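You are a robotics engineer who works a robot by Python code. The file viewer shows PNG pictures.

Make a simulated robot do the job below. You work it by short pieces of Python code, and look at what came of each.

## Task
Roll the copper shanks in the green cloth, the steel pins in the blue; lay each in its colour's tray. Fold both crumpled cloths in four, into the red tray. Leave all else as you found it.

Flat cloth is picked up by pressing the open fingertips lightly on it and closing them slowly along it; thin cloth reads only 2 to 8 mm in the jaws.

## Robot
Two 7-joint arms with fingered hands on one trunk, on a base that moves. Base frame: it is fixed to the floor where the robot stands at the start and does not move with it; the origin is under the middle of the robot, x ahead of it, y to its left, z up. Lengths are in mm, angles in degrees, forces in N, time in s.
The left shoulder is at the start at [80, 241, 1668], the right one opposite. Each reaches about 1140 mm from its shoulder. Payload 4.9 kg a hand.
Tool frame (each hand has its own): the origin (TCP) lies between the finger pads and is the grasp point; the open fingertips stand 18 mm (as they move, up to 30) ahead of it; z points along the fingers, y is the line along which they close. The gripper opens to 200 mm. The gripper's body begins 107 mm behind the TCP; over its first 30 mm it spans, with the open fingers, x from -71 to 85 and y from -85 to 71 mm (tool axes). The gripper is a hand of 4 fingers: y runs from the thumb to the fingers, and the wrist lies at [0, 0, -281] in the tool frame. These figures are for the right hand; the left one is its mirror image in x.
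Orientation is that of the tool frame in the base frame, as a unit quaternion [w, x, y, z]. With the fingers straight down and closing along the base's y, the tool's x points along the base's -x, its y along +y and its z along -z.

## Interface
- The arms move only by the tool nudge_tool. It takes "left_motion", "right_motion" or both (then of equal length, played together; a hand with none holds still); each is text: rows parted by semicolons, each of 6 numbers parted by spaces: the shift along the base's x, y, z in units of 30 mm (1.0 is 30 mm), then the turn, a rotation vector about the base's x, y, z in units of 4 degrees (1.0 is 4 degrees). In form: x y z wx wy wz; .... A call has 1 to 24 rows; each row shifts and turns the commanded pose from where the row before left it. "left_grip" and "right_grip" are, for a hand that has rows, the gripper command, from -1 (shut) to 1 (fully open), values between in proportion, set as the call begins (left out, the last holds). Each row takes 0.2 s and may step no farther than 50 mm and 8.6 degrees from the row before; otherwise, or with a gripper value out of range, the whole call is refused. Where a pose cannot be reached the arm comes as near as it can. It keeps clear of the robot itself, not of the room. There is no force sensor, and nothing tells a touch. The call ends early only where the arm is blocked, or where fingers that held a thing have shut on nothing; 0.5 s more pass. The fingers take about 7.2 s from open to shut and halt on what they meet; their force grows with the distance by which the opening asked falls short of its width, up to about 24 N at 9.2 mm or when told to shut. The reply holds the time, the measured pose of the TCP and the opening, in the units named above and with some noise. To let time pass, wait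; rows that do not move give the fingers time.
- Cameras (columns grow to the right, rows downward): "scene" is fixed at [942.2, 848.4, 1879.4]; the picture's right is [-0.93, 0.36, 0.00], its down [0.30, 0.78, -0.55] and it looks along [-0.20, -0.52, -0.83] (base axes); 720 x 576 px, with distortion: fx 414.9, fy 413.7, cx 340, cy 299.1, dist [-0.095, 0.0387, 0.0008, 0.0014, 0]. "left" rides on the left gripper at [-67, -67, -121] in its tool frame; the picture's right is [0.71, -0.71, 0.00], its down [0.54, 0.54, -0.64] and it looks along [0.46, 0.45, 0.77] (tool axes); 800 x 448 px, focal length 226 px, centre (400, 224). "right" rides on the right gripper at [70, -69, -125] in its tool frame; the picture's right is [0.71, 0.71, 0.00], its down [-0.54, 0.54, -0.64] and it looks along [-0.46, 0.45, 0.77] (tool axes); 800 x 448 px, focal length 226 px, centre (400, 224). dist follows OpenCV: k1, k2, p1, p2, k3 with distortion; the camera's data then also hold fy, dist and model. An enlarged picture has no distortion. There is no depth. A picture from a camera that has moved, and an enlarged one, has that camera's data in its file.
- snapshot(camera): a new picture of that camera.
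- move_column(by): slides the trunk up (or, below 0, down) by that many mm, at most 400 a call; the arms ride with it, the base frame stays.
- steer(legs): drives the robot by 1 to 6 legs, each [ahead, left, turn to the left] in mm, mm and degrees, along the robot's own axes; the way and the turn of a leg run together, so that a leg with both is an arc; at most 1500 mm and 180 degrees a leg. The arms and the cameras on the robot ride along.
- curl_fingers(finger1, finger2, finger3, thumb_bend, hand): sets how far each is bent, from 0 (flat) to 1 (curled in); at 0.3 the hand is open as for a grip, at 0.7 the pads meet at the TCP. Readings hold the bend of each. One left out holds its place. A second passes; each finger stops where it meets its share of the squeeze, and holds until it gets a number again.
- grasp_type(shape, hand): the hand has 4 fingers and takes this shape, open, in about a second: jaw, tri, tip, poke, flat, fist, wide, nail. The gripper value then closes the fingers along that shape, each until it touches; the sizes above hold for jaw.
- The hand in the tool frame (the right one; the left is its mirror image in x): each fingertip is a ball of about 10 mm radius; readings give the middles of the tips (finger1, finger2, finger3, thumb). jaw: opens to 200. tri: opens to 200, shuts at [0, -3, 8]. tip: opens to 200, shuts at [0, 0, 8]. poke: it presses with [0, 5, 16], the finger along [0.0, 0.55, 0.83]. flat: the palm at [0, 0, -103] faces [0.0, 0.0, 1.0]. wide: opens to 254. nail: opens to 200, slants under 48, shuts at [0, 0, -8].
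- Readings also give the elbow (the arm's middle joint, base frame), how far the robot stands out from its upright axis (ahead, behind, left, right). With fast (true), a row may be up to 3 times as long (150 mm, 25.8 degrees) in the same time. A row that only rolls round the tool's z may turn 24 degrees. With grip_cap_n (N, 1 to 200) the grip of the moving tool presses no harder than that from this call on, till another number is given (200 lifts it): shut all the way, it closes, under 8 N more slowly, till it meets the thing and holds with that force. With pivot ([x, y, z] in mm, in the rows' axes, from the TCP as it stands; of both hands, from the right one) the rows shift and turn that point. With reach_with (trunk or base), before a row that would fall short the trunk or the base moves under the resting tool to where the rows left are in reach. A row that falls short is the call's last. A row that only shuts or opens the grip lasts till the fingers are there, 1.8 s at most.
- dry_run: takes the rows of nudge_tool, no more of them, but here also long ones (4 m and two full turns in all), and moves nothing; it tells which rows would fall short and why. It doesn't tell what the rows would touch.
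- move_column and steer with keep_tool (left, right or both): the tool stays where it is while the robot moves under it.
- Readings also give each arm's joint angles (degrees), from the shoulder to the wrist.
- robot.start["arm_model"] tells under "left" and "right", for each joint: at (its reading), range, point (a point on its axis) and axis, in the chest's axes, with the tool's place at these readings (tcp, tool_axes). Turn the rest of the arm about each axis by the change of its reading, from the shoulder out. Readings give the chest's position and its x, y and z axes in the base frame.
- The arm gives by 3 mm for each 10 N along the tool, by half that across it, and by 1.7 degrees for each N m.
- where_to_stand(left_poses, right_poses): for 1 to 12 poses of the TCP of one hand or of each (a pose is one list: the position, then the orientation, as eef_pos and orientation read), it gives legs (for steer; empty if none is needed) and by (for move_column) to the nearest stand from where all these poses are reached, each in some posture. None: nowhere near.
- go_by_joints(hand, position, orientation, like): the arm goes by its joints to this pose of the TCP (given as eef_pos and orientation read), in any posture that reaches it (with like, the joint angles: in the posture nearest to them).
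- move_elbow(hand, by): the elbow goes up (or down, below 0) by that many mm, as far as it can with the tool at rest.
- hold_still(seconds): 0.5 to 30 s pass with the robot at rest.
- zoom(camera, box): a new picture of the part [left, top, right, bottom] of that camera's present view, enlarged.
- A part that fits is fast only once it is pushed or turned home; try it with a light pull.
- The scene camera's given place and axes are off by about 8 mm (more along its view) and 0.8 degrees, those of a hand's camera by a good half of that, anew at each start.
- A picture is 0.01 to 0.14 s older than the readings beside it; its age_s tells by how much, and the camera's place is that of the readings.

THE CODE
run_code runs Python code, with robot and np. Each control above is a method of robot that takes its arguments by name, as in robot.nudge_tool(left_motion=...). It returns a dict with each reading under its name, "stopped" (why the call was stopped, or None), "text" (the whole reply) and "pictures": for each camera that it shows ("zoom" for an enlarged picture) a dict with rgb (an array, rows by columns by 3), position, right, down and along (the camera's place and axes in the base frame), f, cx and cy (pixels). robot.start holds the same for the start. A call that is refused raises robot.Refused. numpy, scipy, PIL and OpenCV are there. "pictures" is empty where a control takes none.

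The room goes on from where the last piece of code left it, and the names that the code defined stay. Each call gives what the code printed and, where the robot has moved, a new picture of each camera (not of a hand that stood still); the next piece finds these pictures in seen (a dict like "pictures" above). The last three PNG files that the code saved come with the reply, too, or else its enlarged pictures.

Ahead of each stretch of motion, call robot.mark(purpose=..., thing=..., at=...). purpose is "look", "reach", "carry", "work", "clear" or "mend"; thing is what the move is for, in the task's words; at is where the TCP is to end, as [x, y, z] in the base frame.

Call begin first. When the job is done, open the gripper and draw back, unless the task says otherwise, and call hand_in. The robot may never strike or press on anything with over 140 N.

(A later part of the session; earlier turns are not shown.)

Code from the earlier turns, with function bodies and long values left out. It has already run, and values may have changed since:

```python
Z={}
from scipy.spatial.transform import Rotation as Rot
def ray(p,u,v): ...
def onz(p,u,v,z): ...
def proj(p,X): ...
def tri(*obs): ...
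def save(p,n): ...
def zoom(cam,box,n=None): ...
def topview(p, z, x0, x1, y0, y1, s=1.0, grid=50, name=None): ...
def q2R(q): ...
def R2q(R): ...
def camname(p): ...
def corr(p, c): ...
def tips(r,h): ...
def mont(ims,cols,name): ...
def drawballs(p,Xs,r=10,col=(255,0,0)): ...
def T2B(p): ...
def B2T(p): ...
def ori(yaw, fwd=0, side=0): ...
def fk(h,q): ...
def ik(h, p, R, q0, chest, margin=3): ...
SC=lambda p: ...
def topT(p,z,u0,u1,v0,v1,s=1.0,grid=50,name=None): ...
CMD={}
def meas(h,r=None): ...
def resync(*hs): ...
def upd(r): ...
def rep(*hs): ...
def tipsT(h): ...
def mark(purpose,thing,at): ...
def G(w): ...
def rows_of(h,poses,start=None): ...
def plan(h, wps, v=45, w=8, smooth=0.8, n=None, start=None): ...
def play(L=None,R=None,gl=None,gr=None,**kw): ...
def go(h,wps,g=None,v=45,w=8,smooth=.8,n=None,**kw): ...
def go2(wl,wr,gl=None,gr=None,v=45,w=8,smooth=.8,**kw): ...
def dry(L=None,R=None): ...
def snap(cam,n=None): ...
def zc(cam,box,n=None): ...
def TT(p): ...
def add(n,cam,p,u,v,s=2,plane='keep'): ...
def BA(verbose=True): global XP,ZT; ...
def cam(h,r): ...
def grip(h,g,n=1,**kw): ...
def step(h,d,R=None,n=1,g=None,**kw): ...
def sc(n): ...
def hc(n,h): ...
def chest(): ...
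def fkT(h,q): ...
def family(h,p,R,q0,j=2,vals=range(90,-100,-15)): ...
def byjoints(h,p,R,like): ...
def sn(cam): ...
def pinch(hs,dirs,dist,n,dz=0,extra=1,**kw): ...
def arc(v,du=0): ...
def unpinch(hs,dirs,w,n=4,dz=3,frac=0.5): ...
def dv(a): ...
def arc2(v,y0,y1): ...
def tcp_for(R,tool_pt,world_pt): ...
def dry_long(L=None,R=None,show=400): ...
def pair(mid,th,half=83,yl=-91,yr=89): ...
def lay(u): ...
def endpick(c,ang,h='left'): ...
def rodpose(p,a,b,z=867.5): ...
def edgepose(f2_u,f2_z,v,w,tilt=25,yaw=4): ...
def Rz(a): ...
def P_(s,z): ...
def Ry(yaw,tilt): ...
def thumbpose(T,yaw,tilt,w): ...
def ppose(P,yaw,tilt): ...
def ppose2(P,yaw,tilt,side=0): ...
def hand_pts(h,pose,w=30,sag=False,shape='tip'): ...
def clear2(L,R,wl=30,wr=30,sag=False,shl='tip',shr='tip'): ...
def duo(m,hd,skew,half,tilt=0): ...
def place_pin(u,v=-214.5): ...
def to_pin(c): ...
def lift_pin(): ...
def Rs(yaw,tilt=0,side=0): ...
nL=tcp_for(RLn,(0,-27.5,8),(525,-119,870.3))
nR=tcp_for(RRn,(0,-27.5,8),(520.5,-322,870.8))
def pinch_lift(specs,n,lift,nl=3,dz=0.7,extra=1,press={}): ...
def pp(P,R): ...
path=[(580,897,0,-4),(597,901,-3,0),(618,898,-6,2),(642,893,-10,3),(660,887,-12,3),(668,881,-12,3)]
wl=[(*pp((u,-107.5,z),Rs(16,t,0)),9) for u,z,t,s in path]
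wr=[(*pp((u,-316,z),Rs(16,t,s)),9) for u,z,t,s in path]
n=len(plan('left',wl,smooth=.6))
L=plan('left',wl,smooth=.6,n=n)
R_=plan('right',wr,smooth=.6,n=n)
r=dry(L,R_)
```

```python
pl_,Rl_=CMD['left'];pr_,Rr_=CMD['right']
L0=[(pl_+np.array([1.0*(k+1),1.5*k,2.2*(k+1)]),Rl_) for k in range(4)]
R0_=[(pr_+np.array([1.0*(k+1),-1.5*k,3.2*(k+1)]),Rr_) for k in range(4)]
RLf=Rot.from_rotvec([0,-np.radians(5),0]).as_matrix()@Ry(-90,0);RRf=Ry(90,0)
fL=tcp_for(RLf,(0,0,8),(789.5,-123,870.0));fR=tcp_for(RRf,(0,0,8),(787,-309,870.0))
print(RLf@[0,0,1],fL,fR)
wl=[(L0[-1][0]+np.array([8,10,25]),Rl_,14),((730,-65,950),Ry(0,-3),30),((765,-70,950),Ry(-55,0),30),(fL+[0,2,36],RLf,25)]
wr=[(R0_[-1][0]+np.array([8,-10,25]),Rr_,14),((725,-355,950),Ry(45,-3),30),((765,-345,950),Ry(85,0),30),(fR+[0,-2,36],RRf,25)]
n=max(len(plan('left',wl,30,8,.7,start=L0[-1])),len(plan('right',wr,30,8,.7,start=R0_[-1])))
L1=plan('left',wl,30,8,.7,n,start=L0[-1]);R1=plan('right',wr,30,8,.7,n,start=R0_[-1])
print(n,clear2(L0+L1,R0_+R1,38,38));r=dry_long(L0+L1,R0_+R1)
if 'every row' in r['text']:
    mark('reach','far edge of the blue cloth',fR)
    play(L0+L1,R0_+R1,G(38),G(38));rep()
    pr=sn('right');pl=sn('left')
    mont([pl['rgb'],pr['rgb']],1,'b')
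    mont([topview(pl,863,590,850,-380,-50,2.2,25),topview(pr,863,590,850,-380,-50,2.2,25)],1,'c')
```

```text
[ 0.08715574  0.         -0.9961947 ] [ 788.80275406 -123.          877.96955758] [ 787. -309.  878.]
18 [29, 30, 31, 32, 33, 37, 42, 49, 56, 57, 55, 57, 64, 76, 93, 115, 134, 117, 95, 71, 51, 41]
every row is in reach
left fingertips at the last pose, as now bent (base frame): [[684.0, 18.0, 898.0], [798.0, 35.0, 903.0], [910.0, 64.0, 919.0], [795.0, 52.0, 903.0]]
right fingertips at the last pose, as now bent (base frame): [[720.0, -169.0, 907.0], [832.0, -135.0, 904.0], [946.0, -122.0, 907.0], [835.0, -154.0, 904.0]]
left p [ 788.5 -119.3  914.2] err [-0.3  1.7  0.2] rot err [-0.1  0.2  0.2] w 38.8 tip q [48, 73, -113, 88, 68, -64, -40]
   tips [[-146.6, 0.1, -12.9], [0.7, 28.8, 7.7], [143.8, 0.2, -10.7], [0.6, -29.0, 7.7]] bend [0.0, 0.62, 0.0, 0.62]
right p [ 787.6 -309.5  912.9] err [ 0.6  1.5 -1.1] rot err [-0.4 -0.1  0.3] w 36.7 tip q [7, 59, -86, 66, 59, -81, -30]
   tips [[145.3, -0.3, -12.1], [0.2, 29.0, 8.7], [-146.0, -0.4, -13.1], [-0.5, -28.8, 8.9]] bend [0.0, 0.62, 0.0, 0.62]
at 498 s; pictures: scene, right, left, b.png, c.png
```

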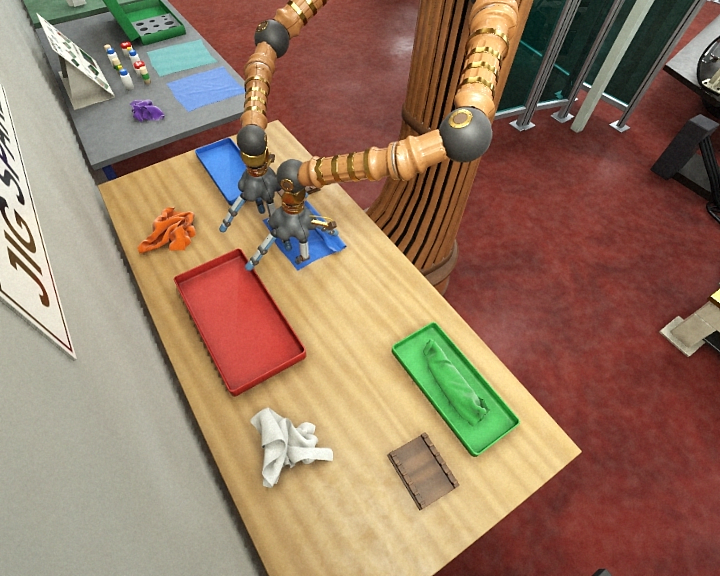

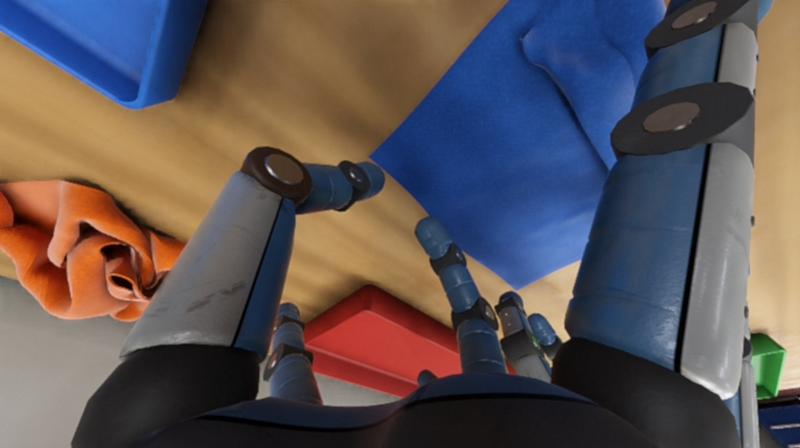

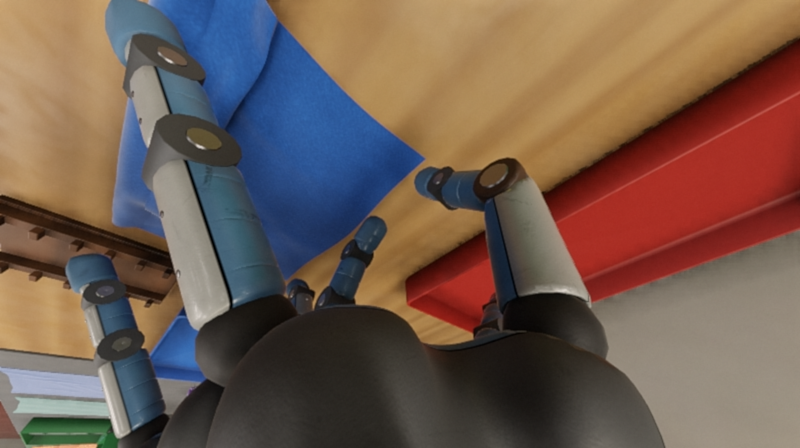

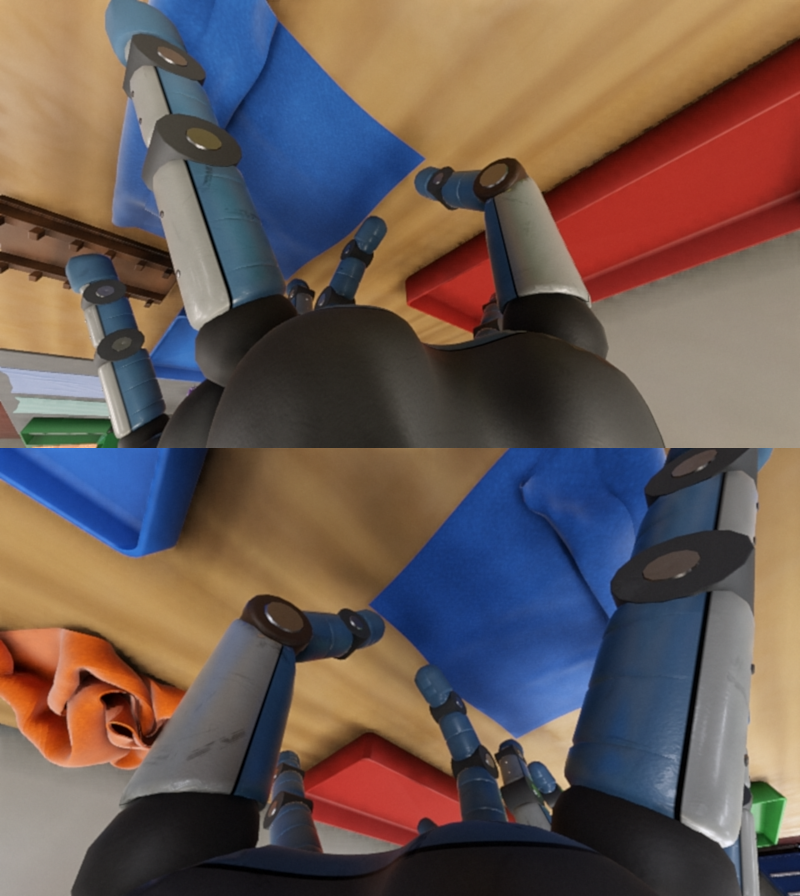

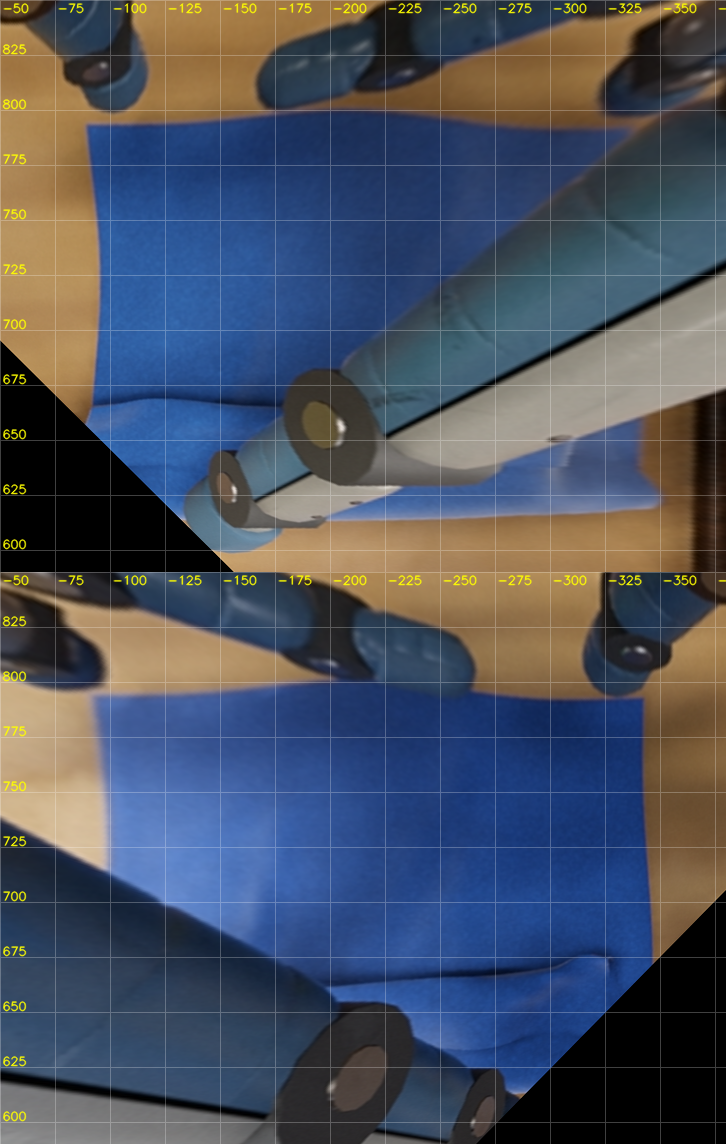

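```python
fL=tcp_for(RLf,(0,0,8),(786.5,-124.5,870.0));fR=tcp_for(RRf,(0,0,8),(785,-310.5,870.6))
go2([(fL+[0,0,10],RLf,14),(fL,None,5)],[(fR+[0,0,10],RRf,14),(fR,None,5)],smooth=.4)
rep()
pinch_lift({'left':(dv(-90),8),'right':(dv(90),8)},7,{'left':(-8,7,34),'right':(-7,-7,34)},extra=1)
rep()
zoom('left',(290,110,510,290),'l');zoom('right',(290,110,510,290),'r')
mont([Z['l']['rgb'],Z['r']['rgb']],1,'b')
zoom('scene',(235,180,365,284),'a')
```

```text
left p [ 785.2 -122.6  879.7] err [-0.6  1.9  1.7] rot err [-0.1  0.1  0.3] w 38.9 tip q [46, 71, -114, 86, 67, -62, -40]
   tips [[-146.6, 0.1, -12.9], [0.7, 28.8, 7.7], [143.8, 0.2, -10.7], [0.0, -28.4, 8.5]] bend [0.0, 0.62, 0.0, 0.62]
right p [ 786.  -308.7  879.8] err [1.  1.8 1.2] rot err [-0.1 -0.2  0.2] w 37.8 tip q [6, 58, -87, 62, 59, -78, -31]
   tips [[145.3, -0.3, -12.1], [-0.2, 27.7, 8.3], [-146.0, -0.4, -13.1], [-0.5, -28.8, 8.9]] bend [0.0, 0.63, 0.0, 0.62]
left p [ 777.2 -123.6  913.4] err [-0.6  1.9  0.7] rot err [-0.1  0.1  0.3] w 2.2 tip q [48, 74, -114, 91, 68, -64, -38]
   tips [[-127.7, -0.6, 1.3], [-0.3, 9.6, 4.6], [129.2, 0.4, 0.5], [-0.1, -2.9, 6.8]] bend [0.17, 0.71, 0.16, 0.7]
right p [ 778.6 -308.   912.9] err [ 0.6  1.5 -0.4] rot err [-0.3 -0.2  0.2] w 5.2 tip q [8, 58, -86, 68, 59, -82, -29]
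   tips [[129.7, -0.1, -1.8], [-0.4, 15.5, 6.2], [-130.4, 0.0, -1.9], [0.5, -2.8, 6.2]] bend [0.16, 0.69, 0.16, 0.7]
at 504 s; pictures: scene, right, left, r.png, b.png, a.png
```

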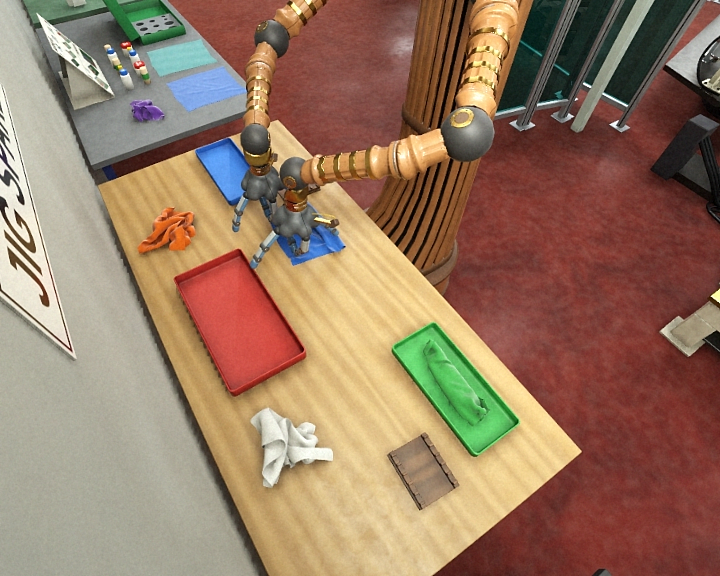

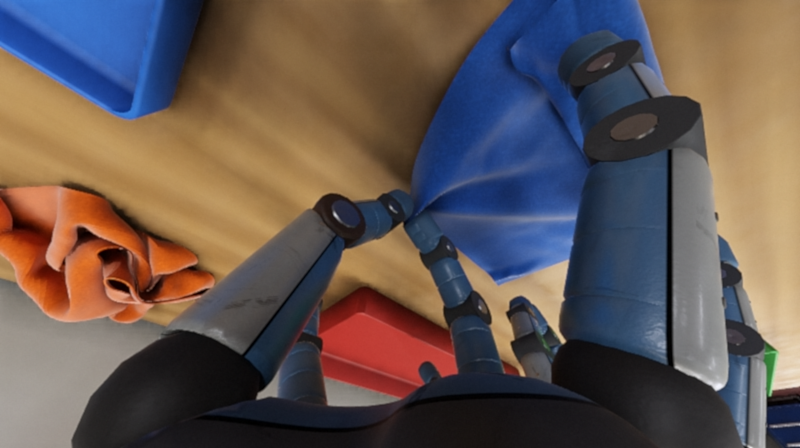

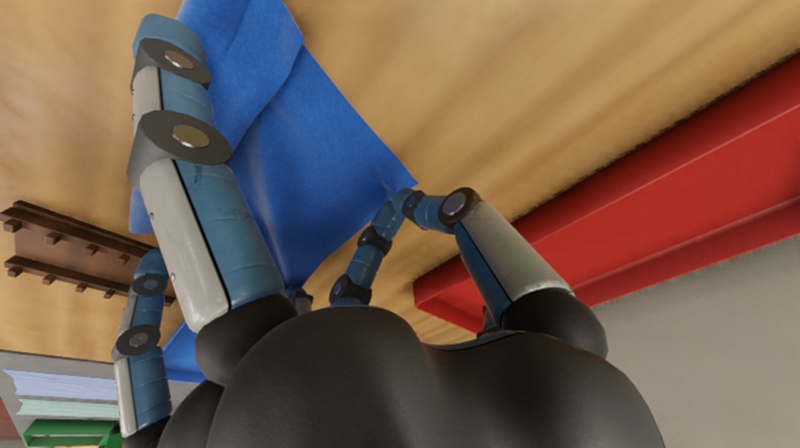

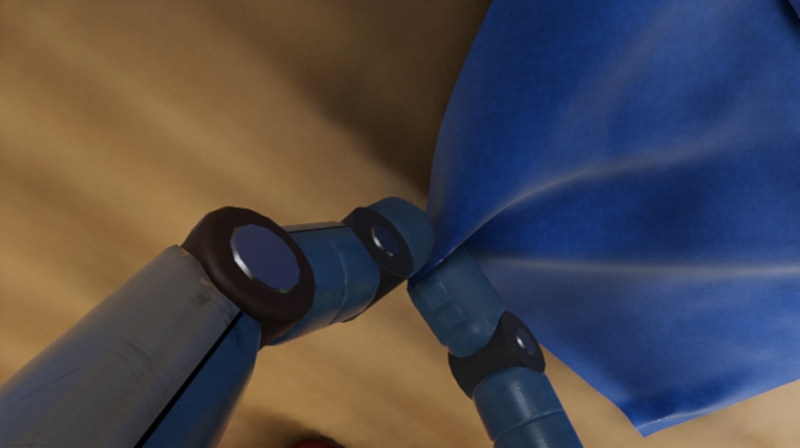

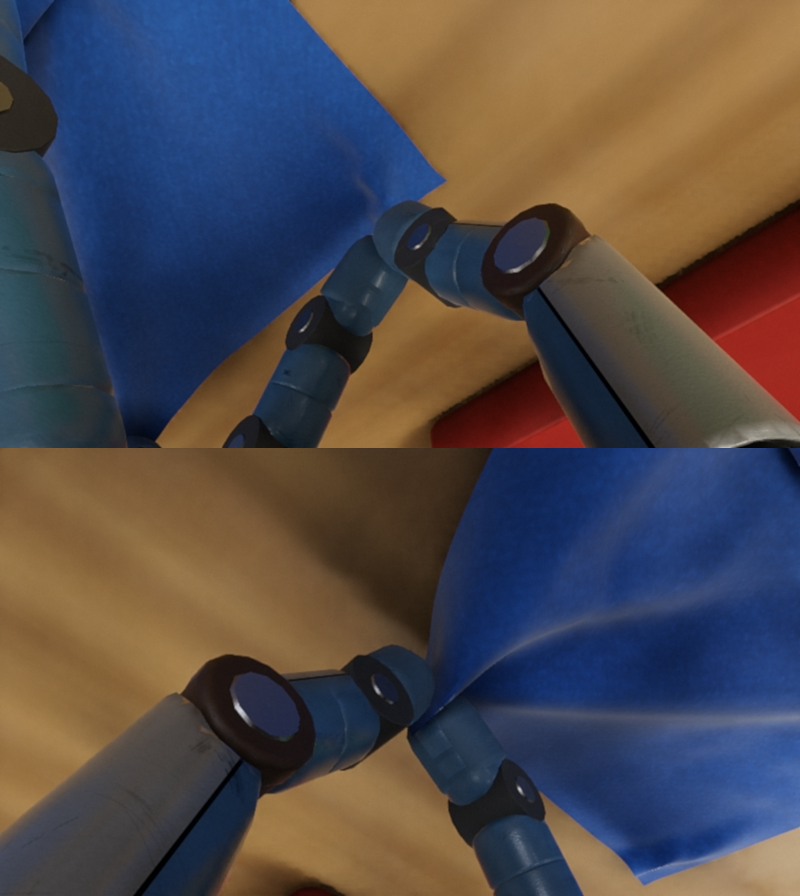

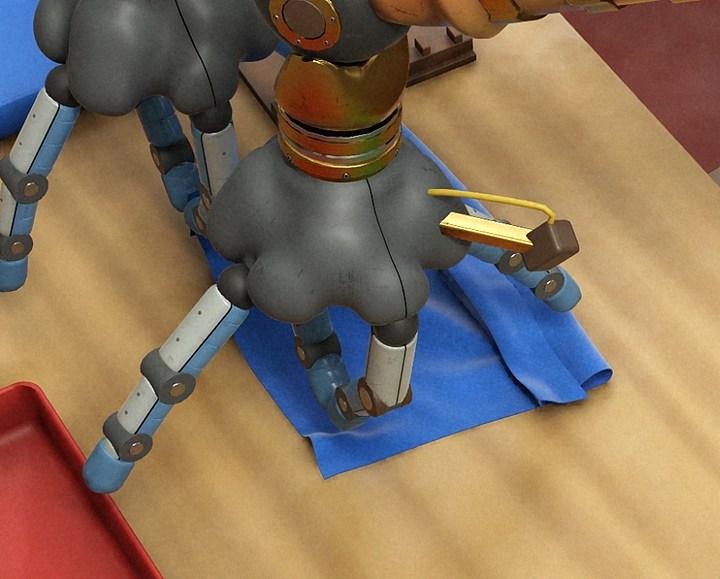

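```python
Lc=hc('l','left');print(onz(Lc,445,181,862),onz(Lc,300,10,862),onz(Lc,290,305,863),onz(sc('a'),325,479,862),onz(sc('a'),260,390,863))
topview(sc('a'),862,700,850,-230,-60,4,25,'c')
```

```text
[ 795.93398368 -113.86768422  862.        ] [ 719.46470386 -103.74010211  862.        ] [ 793.175822   -203.99274119  863.        ] [ 797.145448   -114.48445301  862.        ] [ 798.38709338 -191.24690043  863.        ]
at 504 s; pictures: c.png
```

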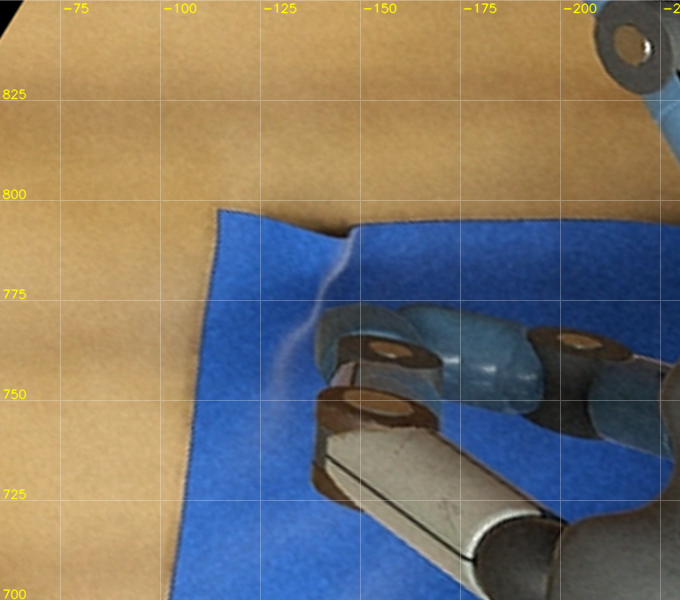

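```python
fL=tcp_for(RLf,(0,0,8),(787,-147.5,869.6))
print(clear2([(fL,RLf),(fL+[0,-3,0],RLf)],[CMD['right']],38,0,True))
mark('mend','far left corner of the blue cloth',fL)
go('left',[(fL+[0,0,16],RLf,5),(fL,None,4.5)],g=G(38),smooth=.4)
rep('left')
pinch_lift({'left':(dv(-90),3)},7,(-9,20,34),extra=2)
rep()
zoom('left',(290,110,510,290),'l')
zoom('scene',(235,180,365,284),'a')
```

```text
[25, 22]
left p [ 785.7 -145.2  880. ] err [-0.6  2.3  2.4] rot err [0.  0.8 0.3] w 37.5 tip q [44, 70, -114, 85, 67, -63, -39]
   tips [[-149.6, 0.0, -16.5], [-0.1, 29.2, 8.5], [146.1, -0.3, -13.0], [-0.1, -29.4, 7.7]] bend [0.0, 0.62, 0.0, 0.63]
left p [ 776.7 -128.8  912.9] err [-0.6  1.7  0.6] rot err [-0.1  0.1  0.3] w 0.0 tip q [48, 74, -114, 91, 67, -64, -38]
   tips [[-124.4, 0.9, 2.8], [1.9, 10.2, 5.5], [126.4, -0.1, 2.4], [-0.8, -4.8, 9.9]] bend [0.2, 0.71, 0.18, 0.7]
right p [ 779.1 -308.   912.6] err [ 1.1  1.5 -0.7] rot err [-0.2 -0.1  0.3] w 5.2 tip q [8, 59, -86, 68, 59, -82, -29]
   tips [[114.9, 0.7, 6.6], [-0.4, 15.5, 6.2], [-114.6, 0.7, 5.8], [0.5, -2.8, 6.2]] bend [0.26, 0.69, 0.26, 0.7]
at 512 s; pictures: scene, left, l.png, a.png
```

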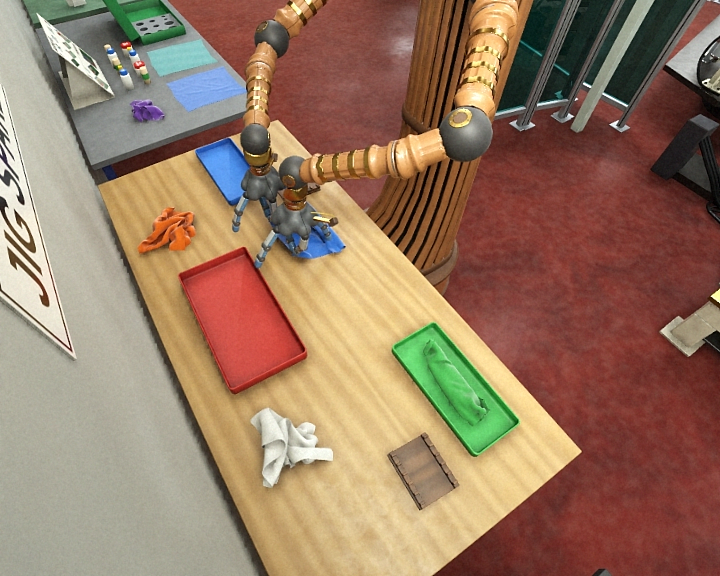

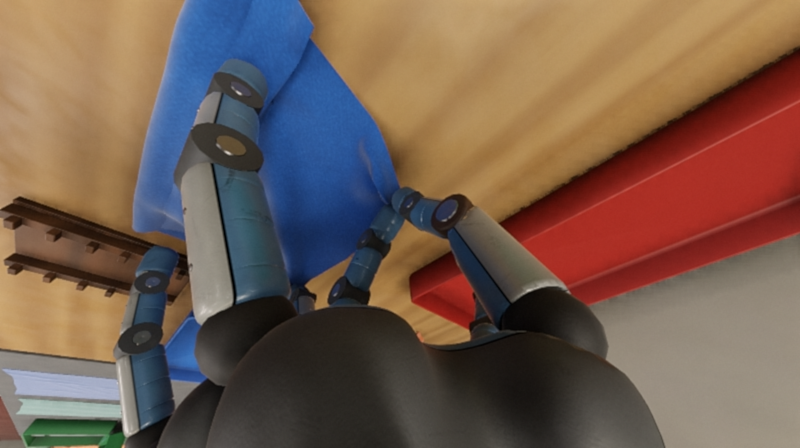

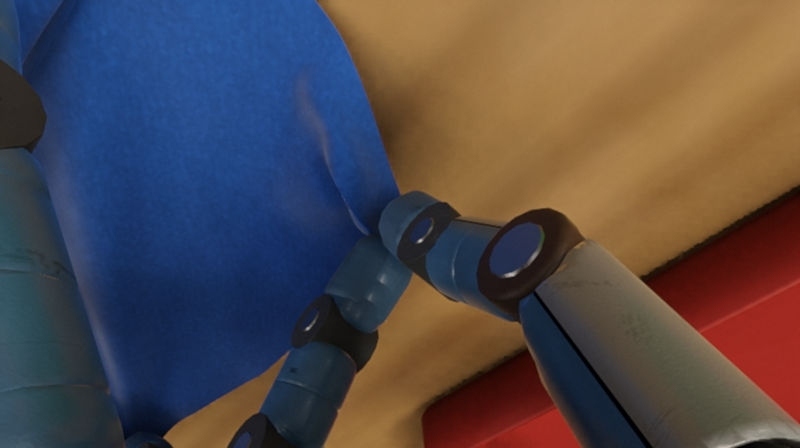

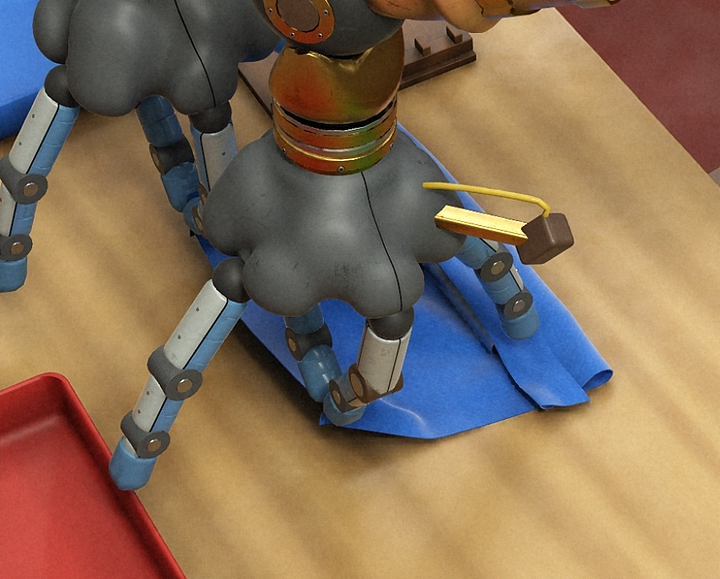

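```python
path=[(100,918),(62,954),(11,967),(-36,954),(-68,922),(-82,892),(-85,876)]
wl=[(np.array([659+s,-126.5,z+8.5]),RLf if i<1 else Ry(-90,0),20 if i<5 else 10) for i,(s,z) in enumerate(path)]
wr=[(np.array([659+s,-313,z+8.5]),RRf,20 if i<5 else 10) for i,(s,z) in enumerate(path)]
n=len(plan('left',wl,smooth=.6));L=plan('left',wl,smooth=.6,n=n);R_=plan('right',wr,smooth=.6,n=n)
print(n,clear2(L,R_,0,0,True));r=dry(L,R_)
if 'every row' in r['text']:
    mark('work','blue cloth round the steel pins',wr[-1][0])
    play(L,R_);rep()
    pr=sn('right');pl=sn('left')
    mont([pl['rgb'],pr['rgb']],1,'b')
    zoom('scene',(275,170,395,266),'a')
```

```text
18 [44, 48, 49, 49, 49, 49, 49, 49, 49, 49, 49, 49, 49, 49, 49, 49, 49, 48]
every row is in reach
left fingertips at the last pose, as now bent (base frame): [[473.0, -31.0, 879.0], [591.0, -17.0, 878.0], [700.0, 16.0, 879.0], [586.0, -2.0, 876.0]]
right fingertips at the last pose, as now bent (base frame): [[513.0, -213.0, 877.0], [622.0, -175.0, 877.0], [738.0, -167.0, 877.0], [626.0, -192.0, 876.0]]
left p [ 573.2 -124.7  885. ] err [-0.8  1.8  0.5] rot err [0.  0.  0.2] w 0.0 tip q [62, 72, -127, 115, 56, -68, -24]
   tips [[-115.4, 0.1, 5.7], [2.1, 10.0, 7.5], [115.3, 0.4, 6.9], [-0.8, -4.8, 9.9]] bend [0.27, 0.7, 0.26, 0.7]
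right p [ 574.9 -311.4  883.9] err [ 0.9  1.6 -0.6] rot err [-0.2 -0.1  0.3] w 5.2 tip q [21, 49, -101, 99, 48, -88, -7]
   tips [[114.9, 0.7, 6.6], [-0.4, 15.5, 6.2], [-114.6, 0.7, 5.8], [0.5, -2.8, 6.2]] bend [0.26, 0.69, 0.26, 0.7]
at 521 s; pictures: scene, right, left, b.png, a.png
```

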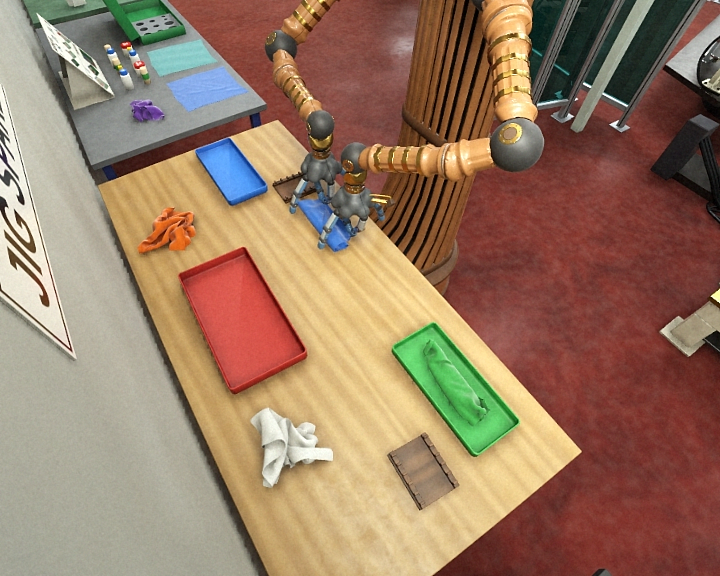

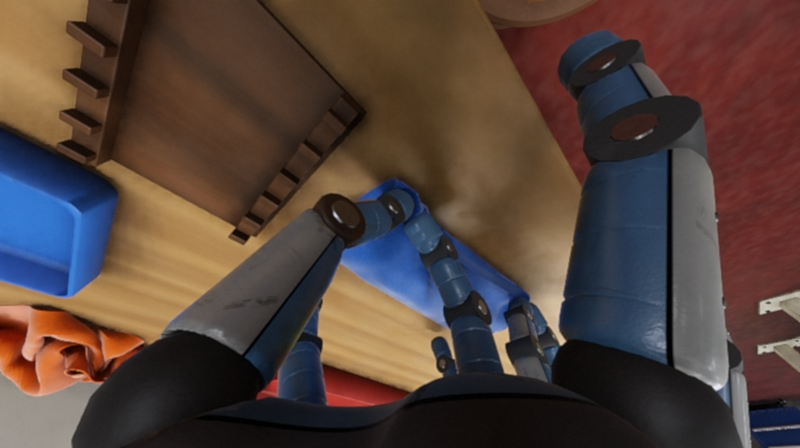

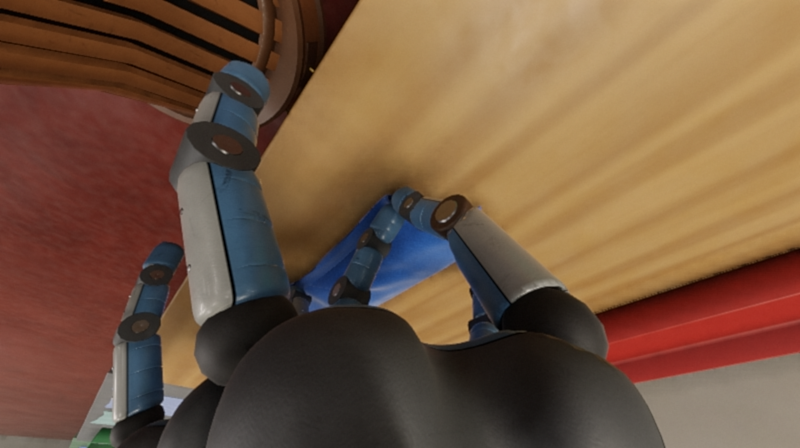

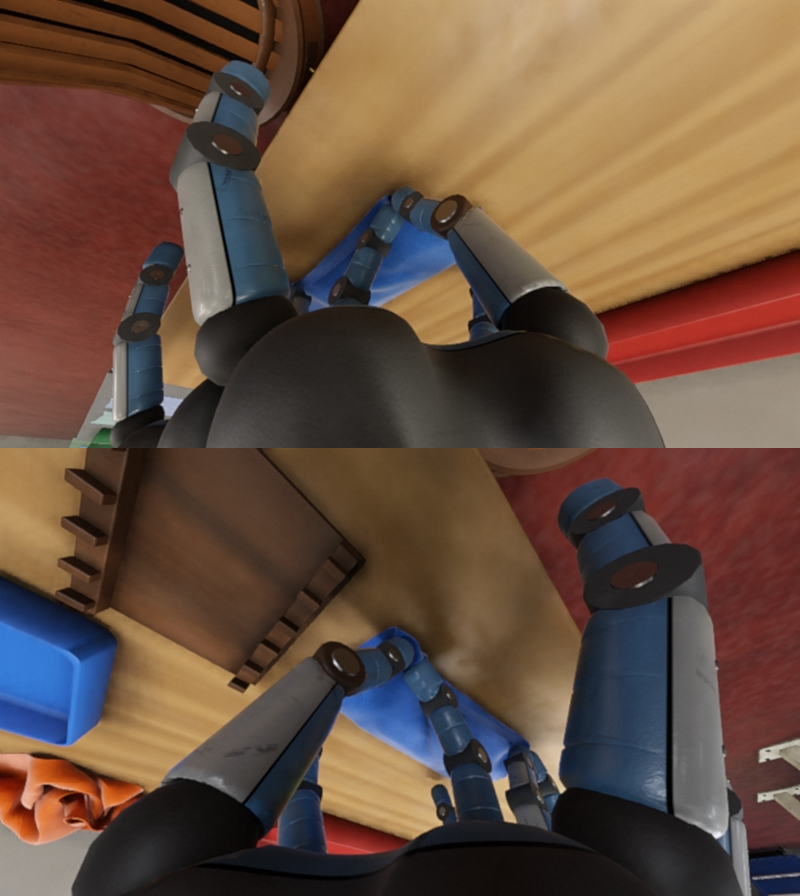

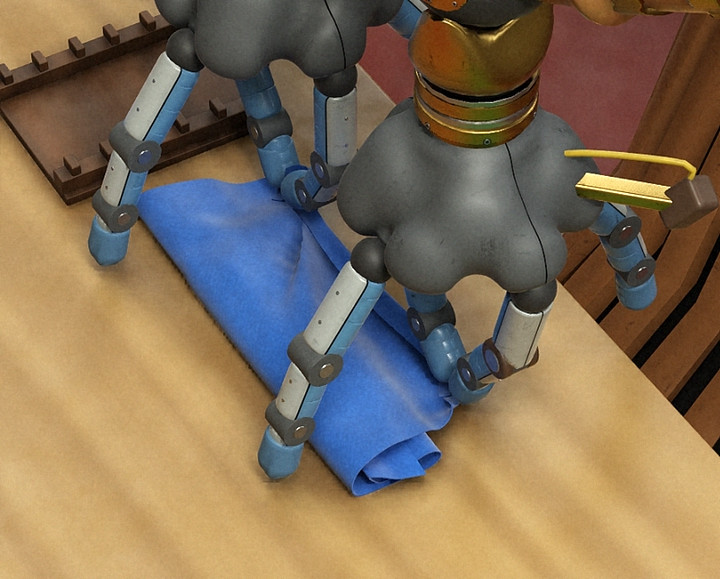

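```python
pl_,Rl_=CMD['left'];pr_,Rr_=CMD['right']
L0=[(pl_+np.array([-1.0*(k+1),1.5*(k+1),1.2*k]),Rl_) for k in range(4)]
R0_=[(pr_+np.array([-1.0*(k+1),-1.5*(k+1),1.2*k]),Rr_) for k in range(4)]
wl=[(L0[-1][0]+np.array([-3,12,30]),Rl_,15),((590,-70,945),Ry(-50,0),30),((612,-70,945),Ry(5,0),30)]
wr=[(R0_[-1][0]+np.array([-3,-10,32]),Rr_,15),((590,-350,950),Ry(78,0),10),((620,-345,948),Rs(35,0,-3),10)]
n=max(len(plan('left',wl,30,8,.7,start=L0[-1])),len(plan('right',wr,30,8,.7,start=R0_[-1])))
L1=plan('left',wl,30,8,.7,n,start=L0[-1]);R1=plan('right',wr,30,8,.7,n,start=R0_[-1])
print(n,clear2(L0+L1,R0_+R1,66,66));r=dry_long(L0+L1,R0_+R1)
if 'every row' in r['text']:
    mark('reach','ends of the blue roll',(630,-315,880))
    play(L0+L1,R0_+R1,G(66),G(66));rep()
    pr=sn('right');pl=sn('left')
    mont([pl['rgb'],pr['rgb']],1,'b')
    zoom('scene',(275,175,385,263),'a')
    topview(sc('a'),873,530,720,-380,-60,2.4,25,'c')
```

```text
16 [28, 31, 34, 37, 41, 48, 58, 70, 84, 99, 116, 131, 117, 96, 77, 64, 57, 56, 58, 60]
every row is in reach
left fingertips at the last pose, as now bent (base frame): [[645.0, -54.0, 939.0], [622.0, 61.0, 938.0], [580.0, 166.0, 939.0], [608.0, 54.0, 936.0]]
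right fingertips at the last pose, as now bent (base frame): [[594.0, -134.0, 935.0], [688.0, -202.0, 941.0], [761.0, -292.0, 947.0], [676.0, -214.0, 940.0]]
left p [610.8 -68.1 946. ] err [-1.2  1.9  1. ] rot err [-0.1  0.3  0.4] w 65.1 tip q [75, 61, -110, 115, 56, -86, 52]
   tips [[-145.0, 0.3, -13.1], [0.1, 41.7, 7.9], [144.0, 0.6, -11.3], [-0.2, -44.0, 7.0]] bend [0.0, 0.57, 0.0, 0.57]
right p [ 620.6 -343.3  947. ] err [ 0.6  1.7 -1. ] rot err [-0.1  0.3  0.1] w 65.8 tip q [23, 44, -87, 102, 42, -102, 38]
   tips [[146.5, -0.3, -12.3], [-0.2, 42.7, 8.6], [-146.0, -0.1, -12.7], [0.0, -43.2, 8.0]] bend [0.0, 0.57, 0.0, 0.57]
at 529 s; pictures: scene, right, left, b.png, a.png, c.png
```

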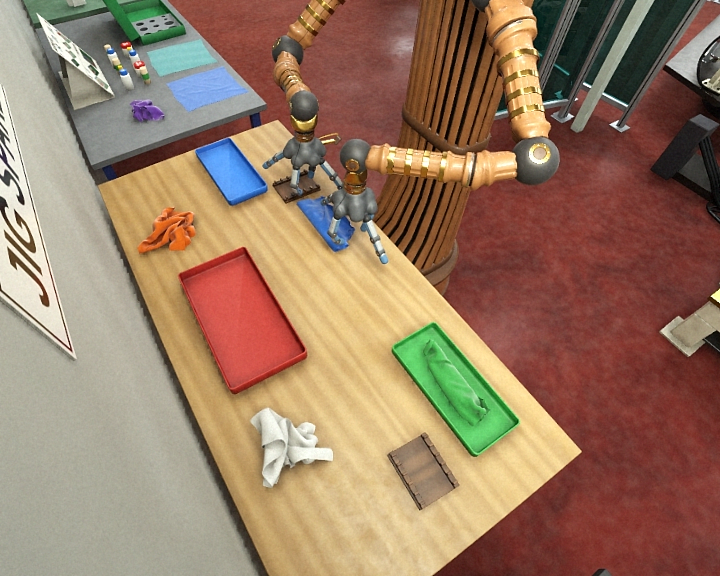

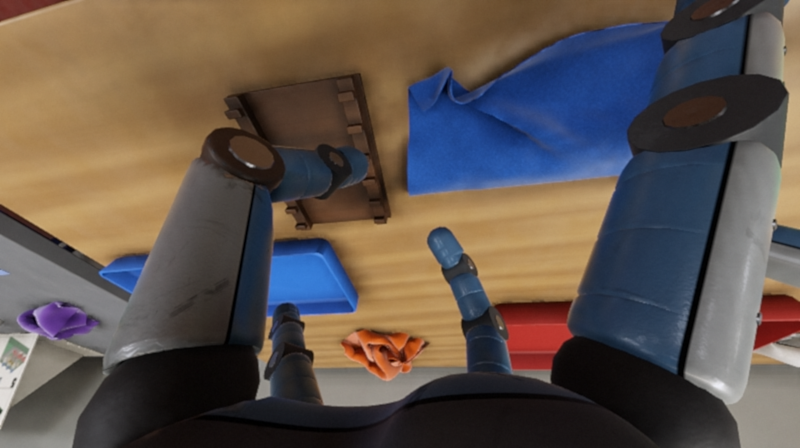

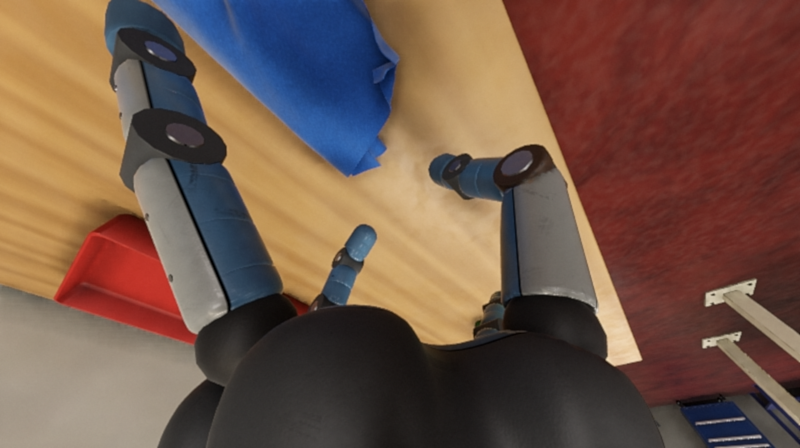

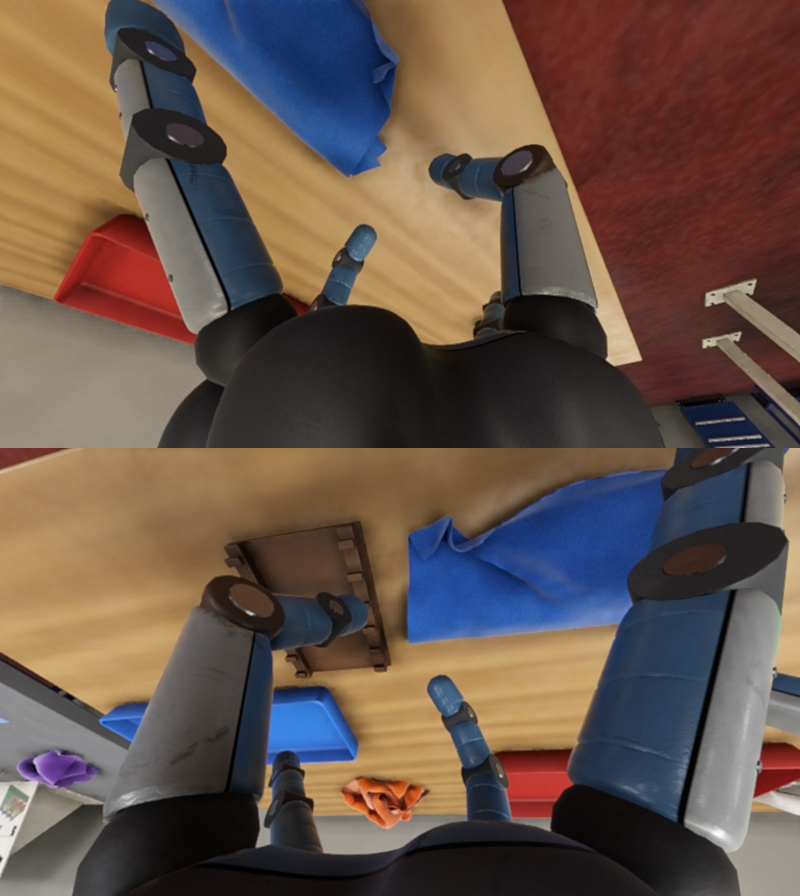

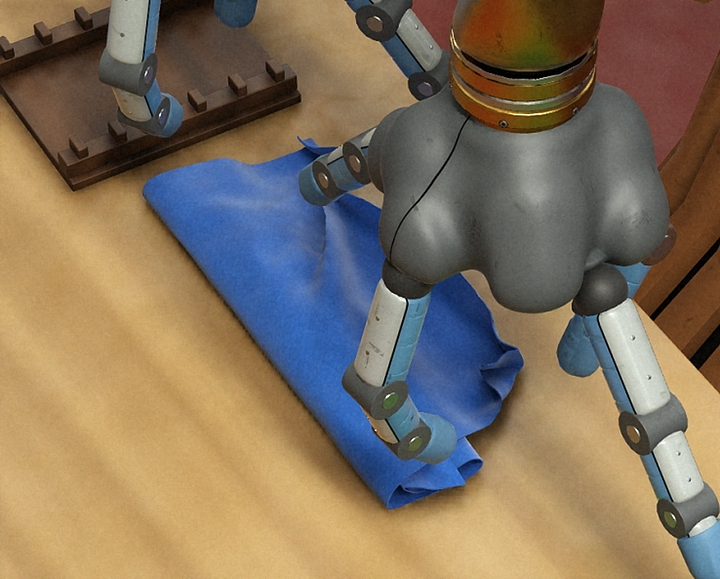

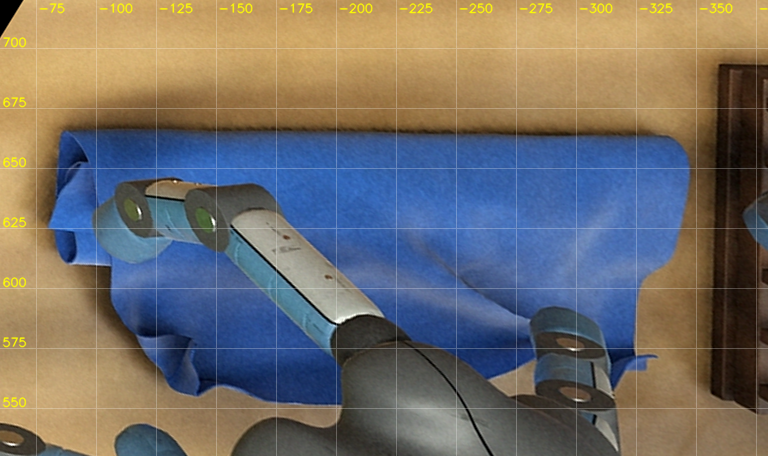

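```python
RLe=Rs(18);RRe=Rs(18,0,-5)
gL=tcp_for(RLe,(0,0,8),(638.5,-121,871.0));gR=tcp_for(RRe,(0,0,8),(636,-311,872.0))
wl=[(gL+[0,6,36],RLe,22),(gL+[0,0,12],None,14),(gL,None,5)]
wr=[(gR+[0,-6,38],Rs(20,0,-5),22),(gR+[0,0,12],RRe,14),(gR,None,5)]
n=max(len(plan('left',wl,smooth=.5)),len(plan('right',wr,smooth=.5)))
L=plan('left',wl,smooth=.5,n=n);R_=plan('right',wr,smooth=.5,n=n)
print(clear2(L,R_,66,66))
play(L,R_);rep()
pr=sn('right');pl=sn('left')
mont([pl['rgb'],pr['rgb']],1,'b')
zoom('scene',(275,175,385,263),'a')
```

```text
[55, 44, 24, 14, 10, 9, 9, 9]
left p [ 637.6 -119.5  879.6] err [-0.9  1.5  0.6] rot err [-0.3 -0.  -0.1] w 65.3 tip q [68, 53, -110, 106, 49, -84, 64]
   tips [[-145.0, 0.3, -13.1], [0.1, 41.7, 7.9], [144.0, 0.6, -11.3], [0.1, -41.7, 8.1]] bend [0.0, 0.57, 0.0, 0.57]
right p [ 636.5 -309.   880. ] err [0.7 1.3 0. ] rot err [-0.   0.1 -0. ] w 66.0 tip q [14, 40, -83, 88, 37, -97, 51]
   tips [[146.5, -0.3, -12.3], [-0.2, 42.7, 8.6], [-146.0, -0.1, -12.7], [0.0, -43.2, 8.0]] bend [0.0, 0.57, 0.0, 0.57]
at 531 s; pictures: scene, right, left, b.png, a.png
```

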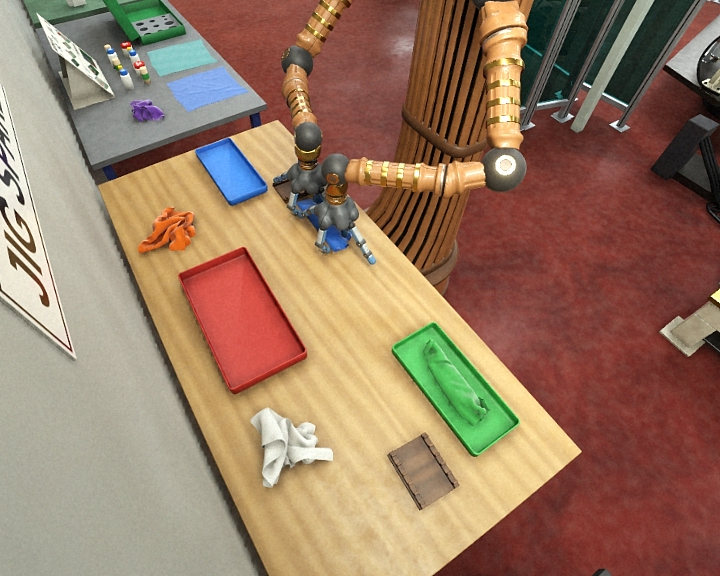

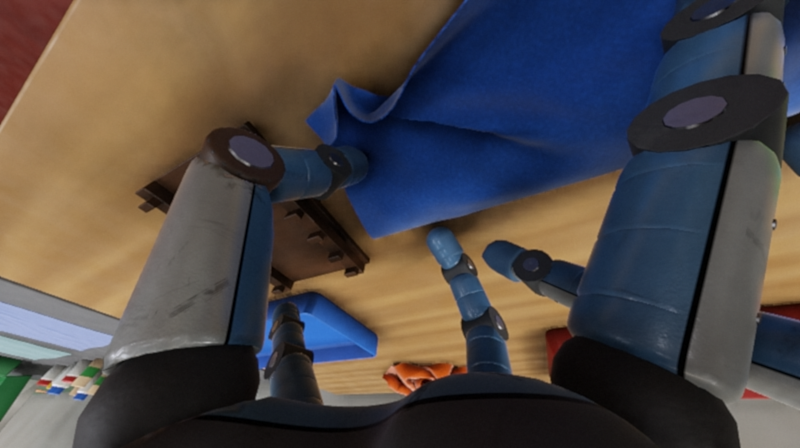

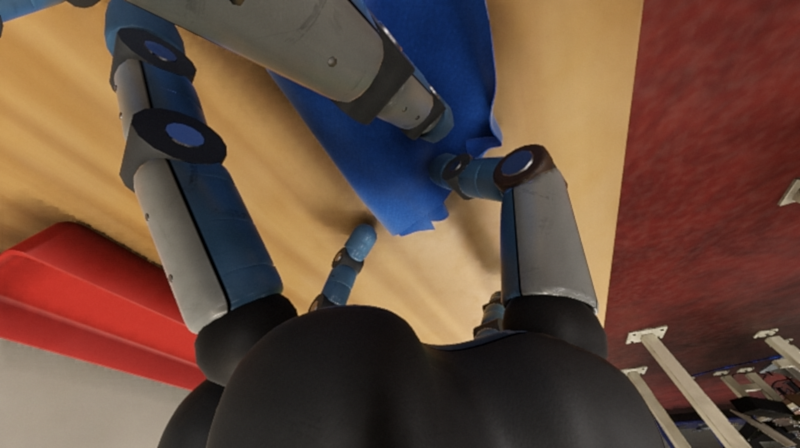

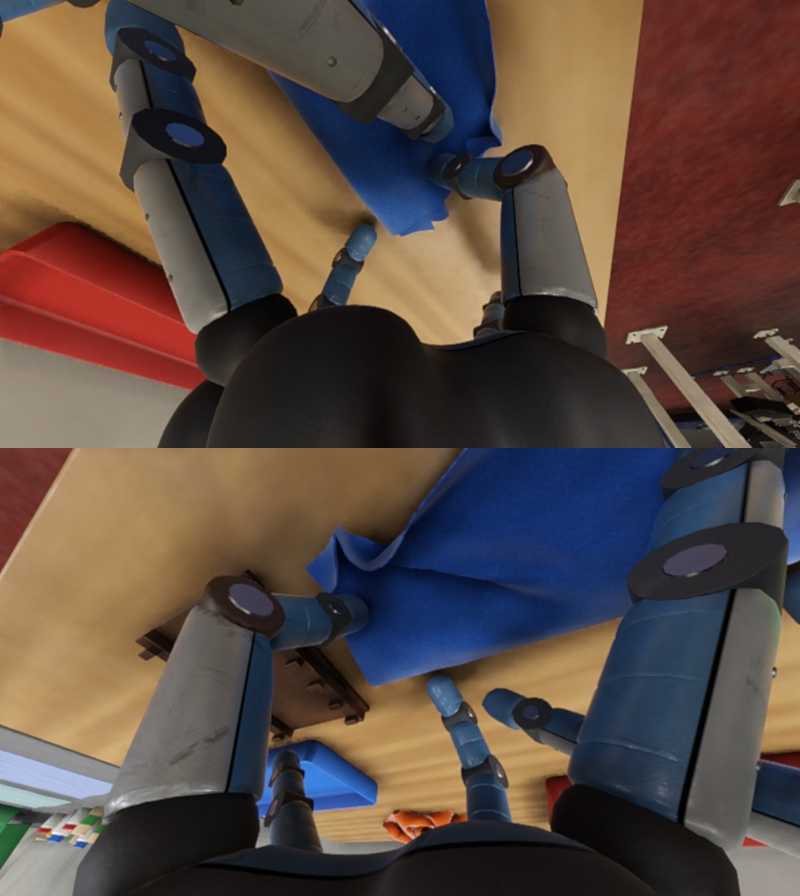

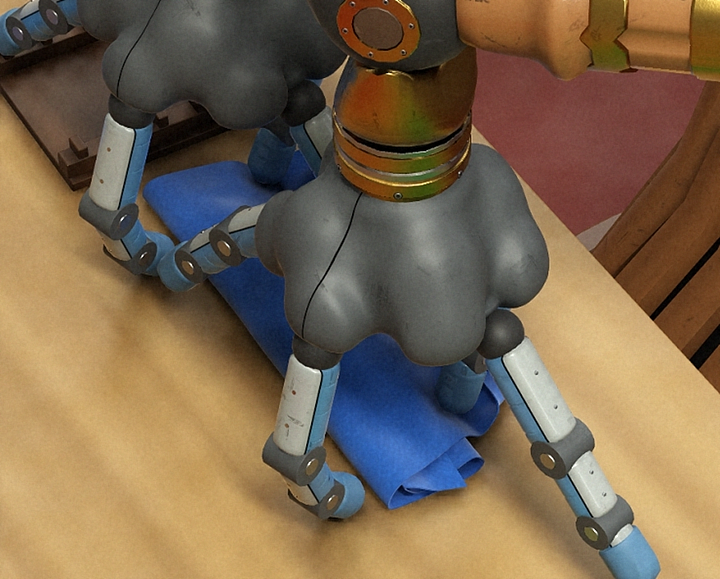

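```python
n=14
L=[(gL+np.array([0,0,1.0])*min(1,(k+1)/10),RLe) for k in range(n)]
R_=[(gR+np.array([0,0,1.0])*min(1,(k+1)/10),RRe) for k in range(n)]
L+=plan('left',[(L[-1][0]+[0,-2,12],None,5),(L[-1][0]+[0,-3.5,42],None,8)],smooth=.5,start=L[-1])
R_+=plan('right',[(R_[-1][0]+[0,2,12],None,5),(R_[-1][0]+[0,3.5,42],Rs(18),8)],smooth=.5,start=R_[-1],n=len(L)-n)
play(L[:n],R_[:n],-1,-1);rep()
mark('carry','blue roll',(790,-720,890))
play(L[n:],R_[n:]);rep()
pr=sn('right');pl=sn('left')
mont([pl['rgb'],pr['rgb']],1,'b')
zoom('scene',(275,175,385,263),'a')
```

```text
left p [ 637.3 -119.8  881.7] err [-1.2  1.2  1.7] rot err [-0.5 -0.  -0.1] w 0.0 tip q [68, 53, -109, 106, 49, -84, 64]
   tips [[-116.1, -0.2, 5.3], [-0.5, 10.4, 9.8], [121.7, 0.4, 5.0], [-0.2, -7.3, 10.6]] bend [0.26, 0.68, 0.2, 0.7]
right p [ 636.7 -307.6  882.6] err [0.9 2.7 1.6] rot err [0.9 0.2 0. ] w 0.0 tip q [14, 40, -83, 88, 37, -97, 51]
   tips [[121.6, 0.0, 4.0], [-0.5, 12.5, 10.3], [-116.4, -0.3, 5.3], [0.4, -6.5, 10.2]] bend [0.23, 0.68, 0.26, 0.7]
left p [ 638.4 -122.9  923. ] err [-0.1  1.6  1. ] rot err [-0.2  0.1  0. ] w 0.0 tip q [68, 55, -107, 110, 52, -88, 67]
   tips [[-116.1, -0.2, 5.3], [-0.5, 10.4, 9.8], [121.7, 0.4, 5.0], [-0.2, -7.3, 10.6]] bend [0.26, 0.68, 0.2, 0.7]
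right p [ 636.7 -305.5  921.8] err [ 0.9  1.4 -1.2] rot err [0.1 0.2 0.2] w 0.0 tip q [17, 41, -81, 94, 41, -99, 50]
   tips [[116.1, -0.7, 6.0], [-0.5, 12.5, 10.3], [-116.4, -0.3, 5.3], [-0.2, -5.9, 9.2]] bend [0.26, 0.68, 0.26, 0.7]
at 540 s; pictures: scene, right, left, b.png, a.png
```

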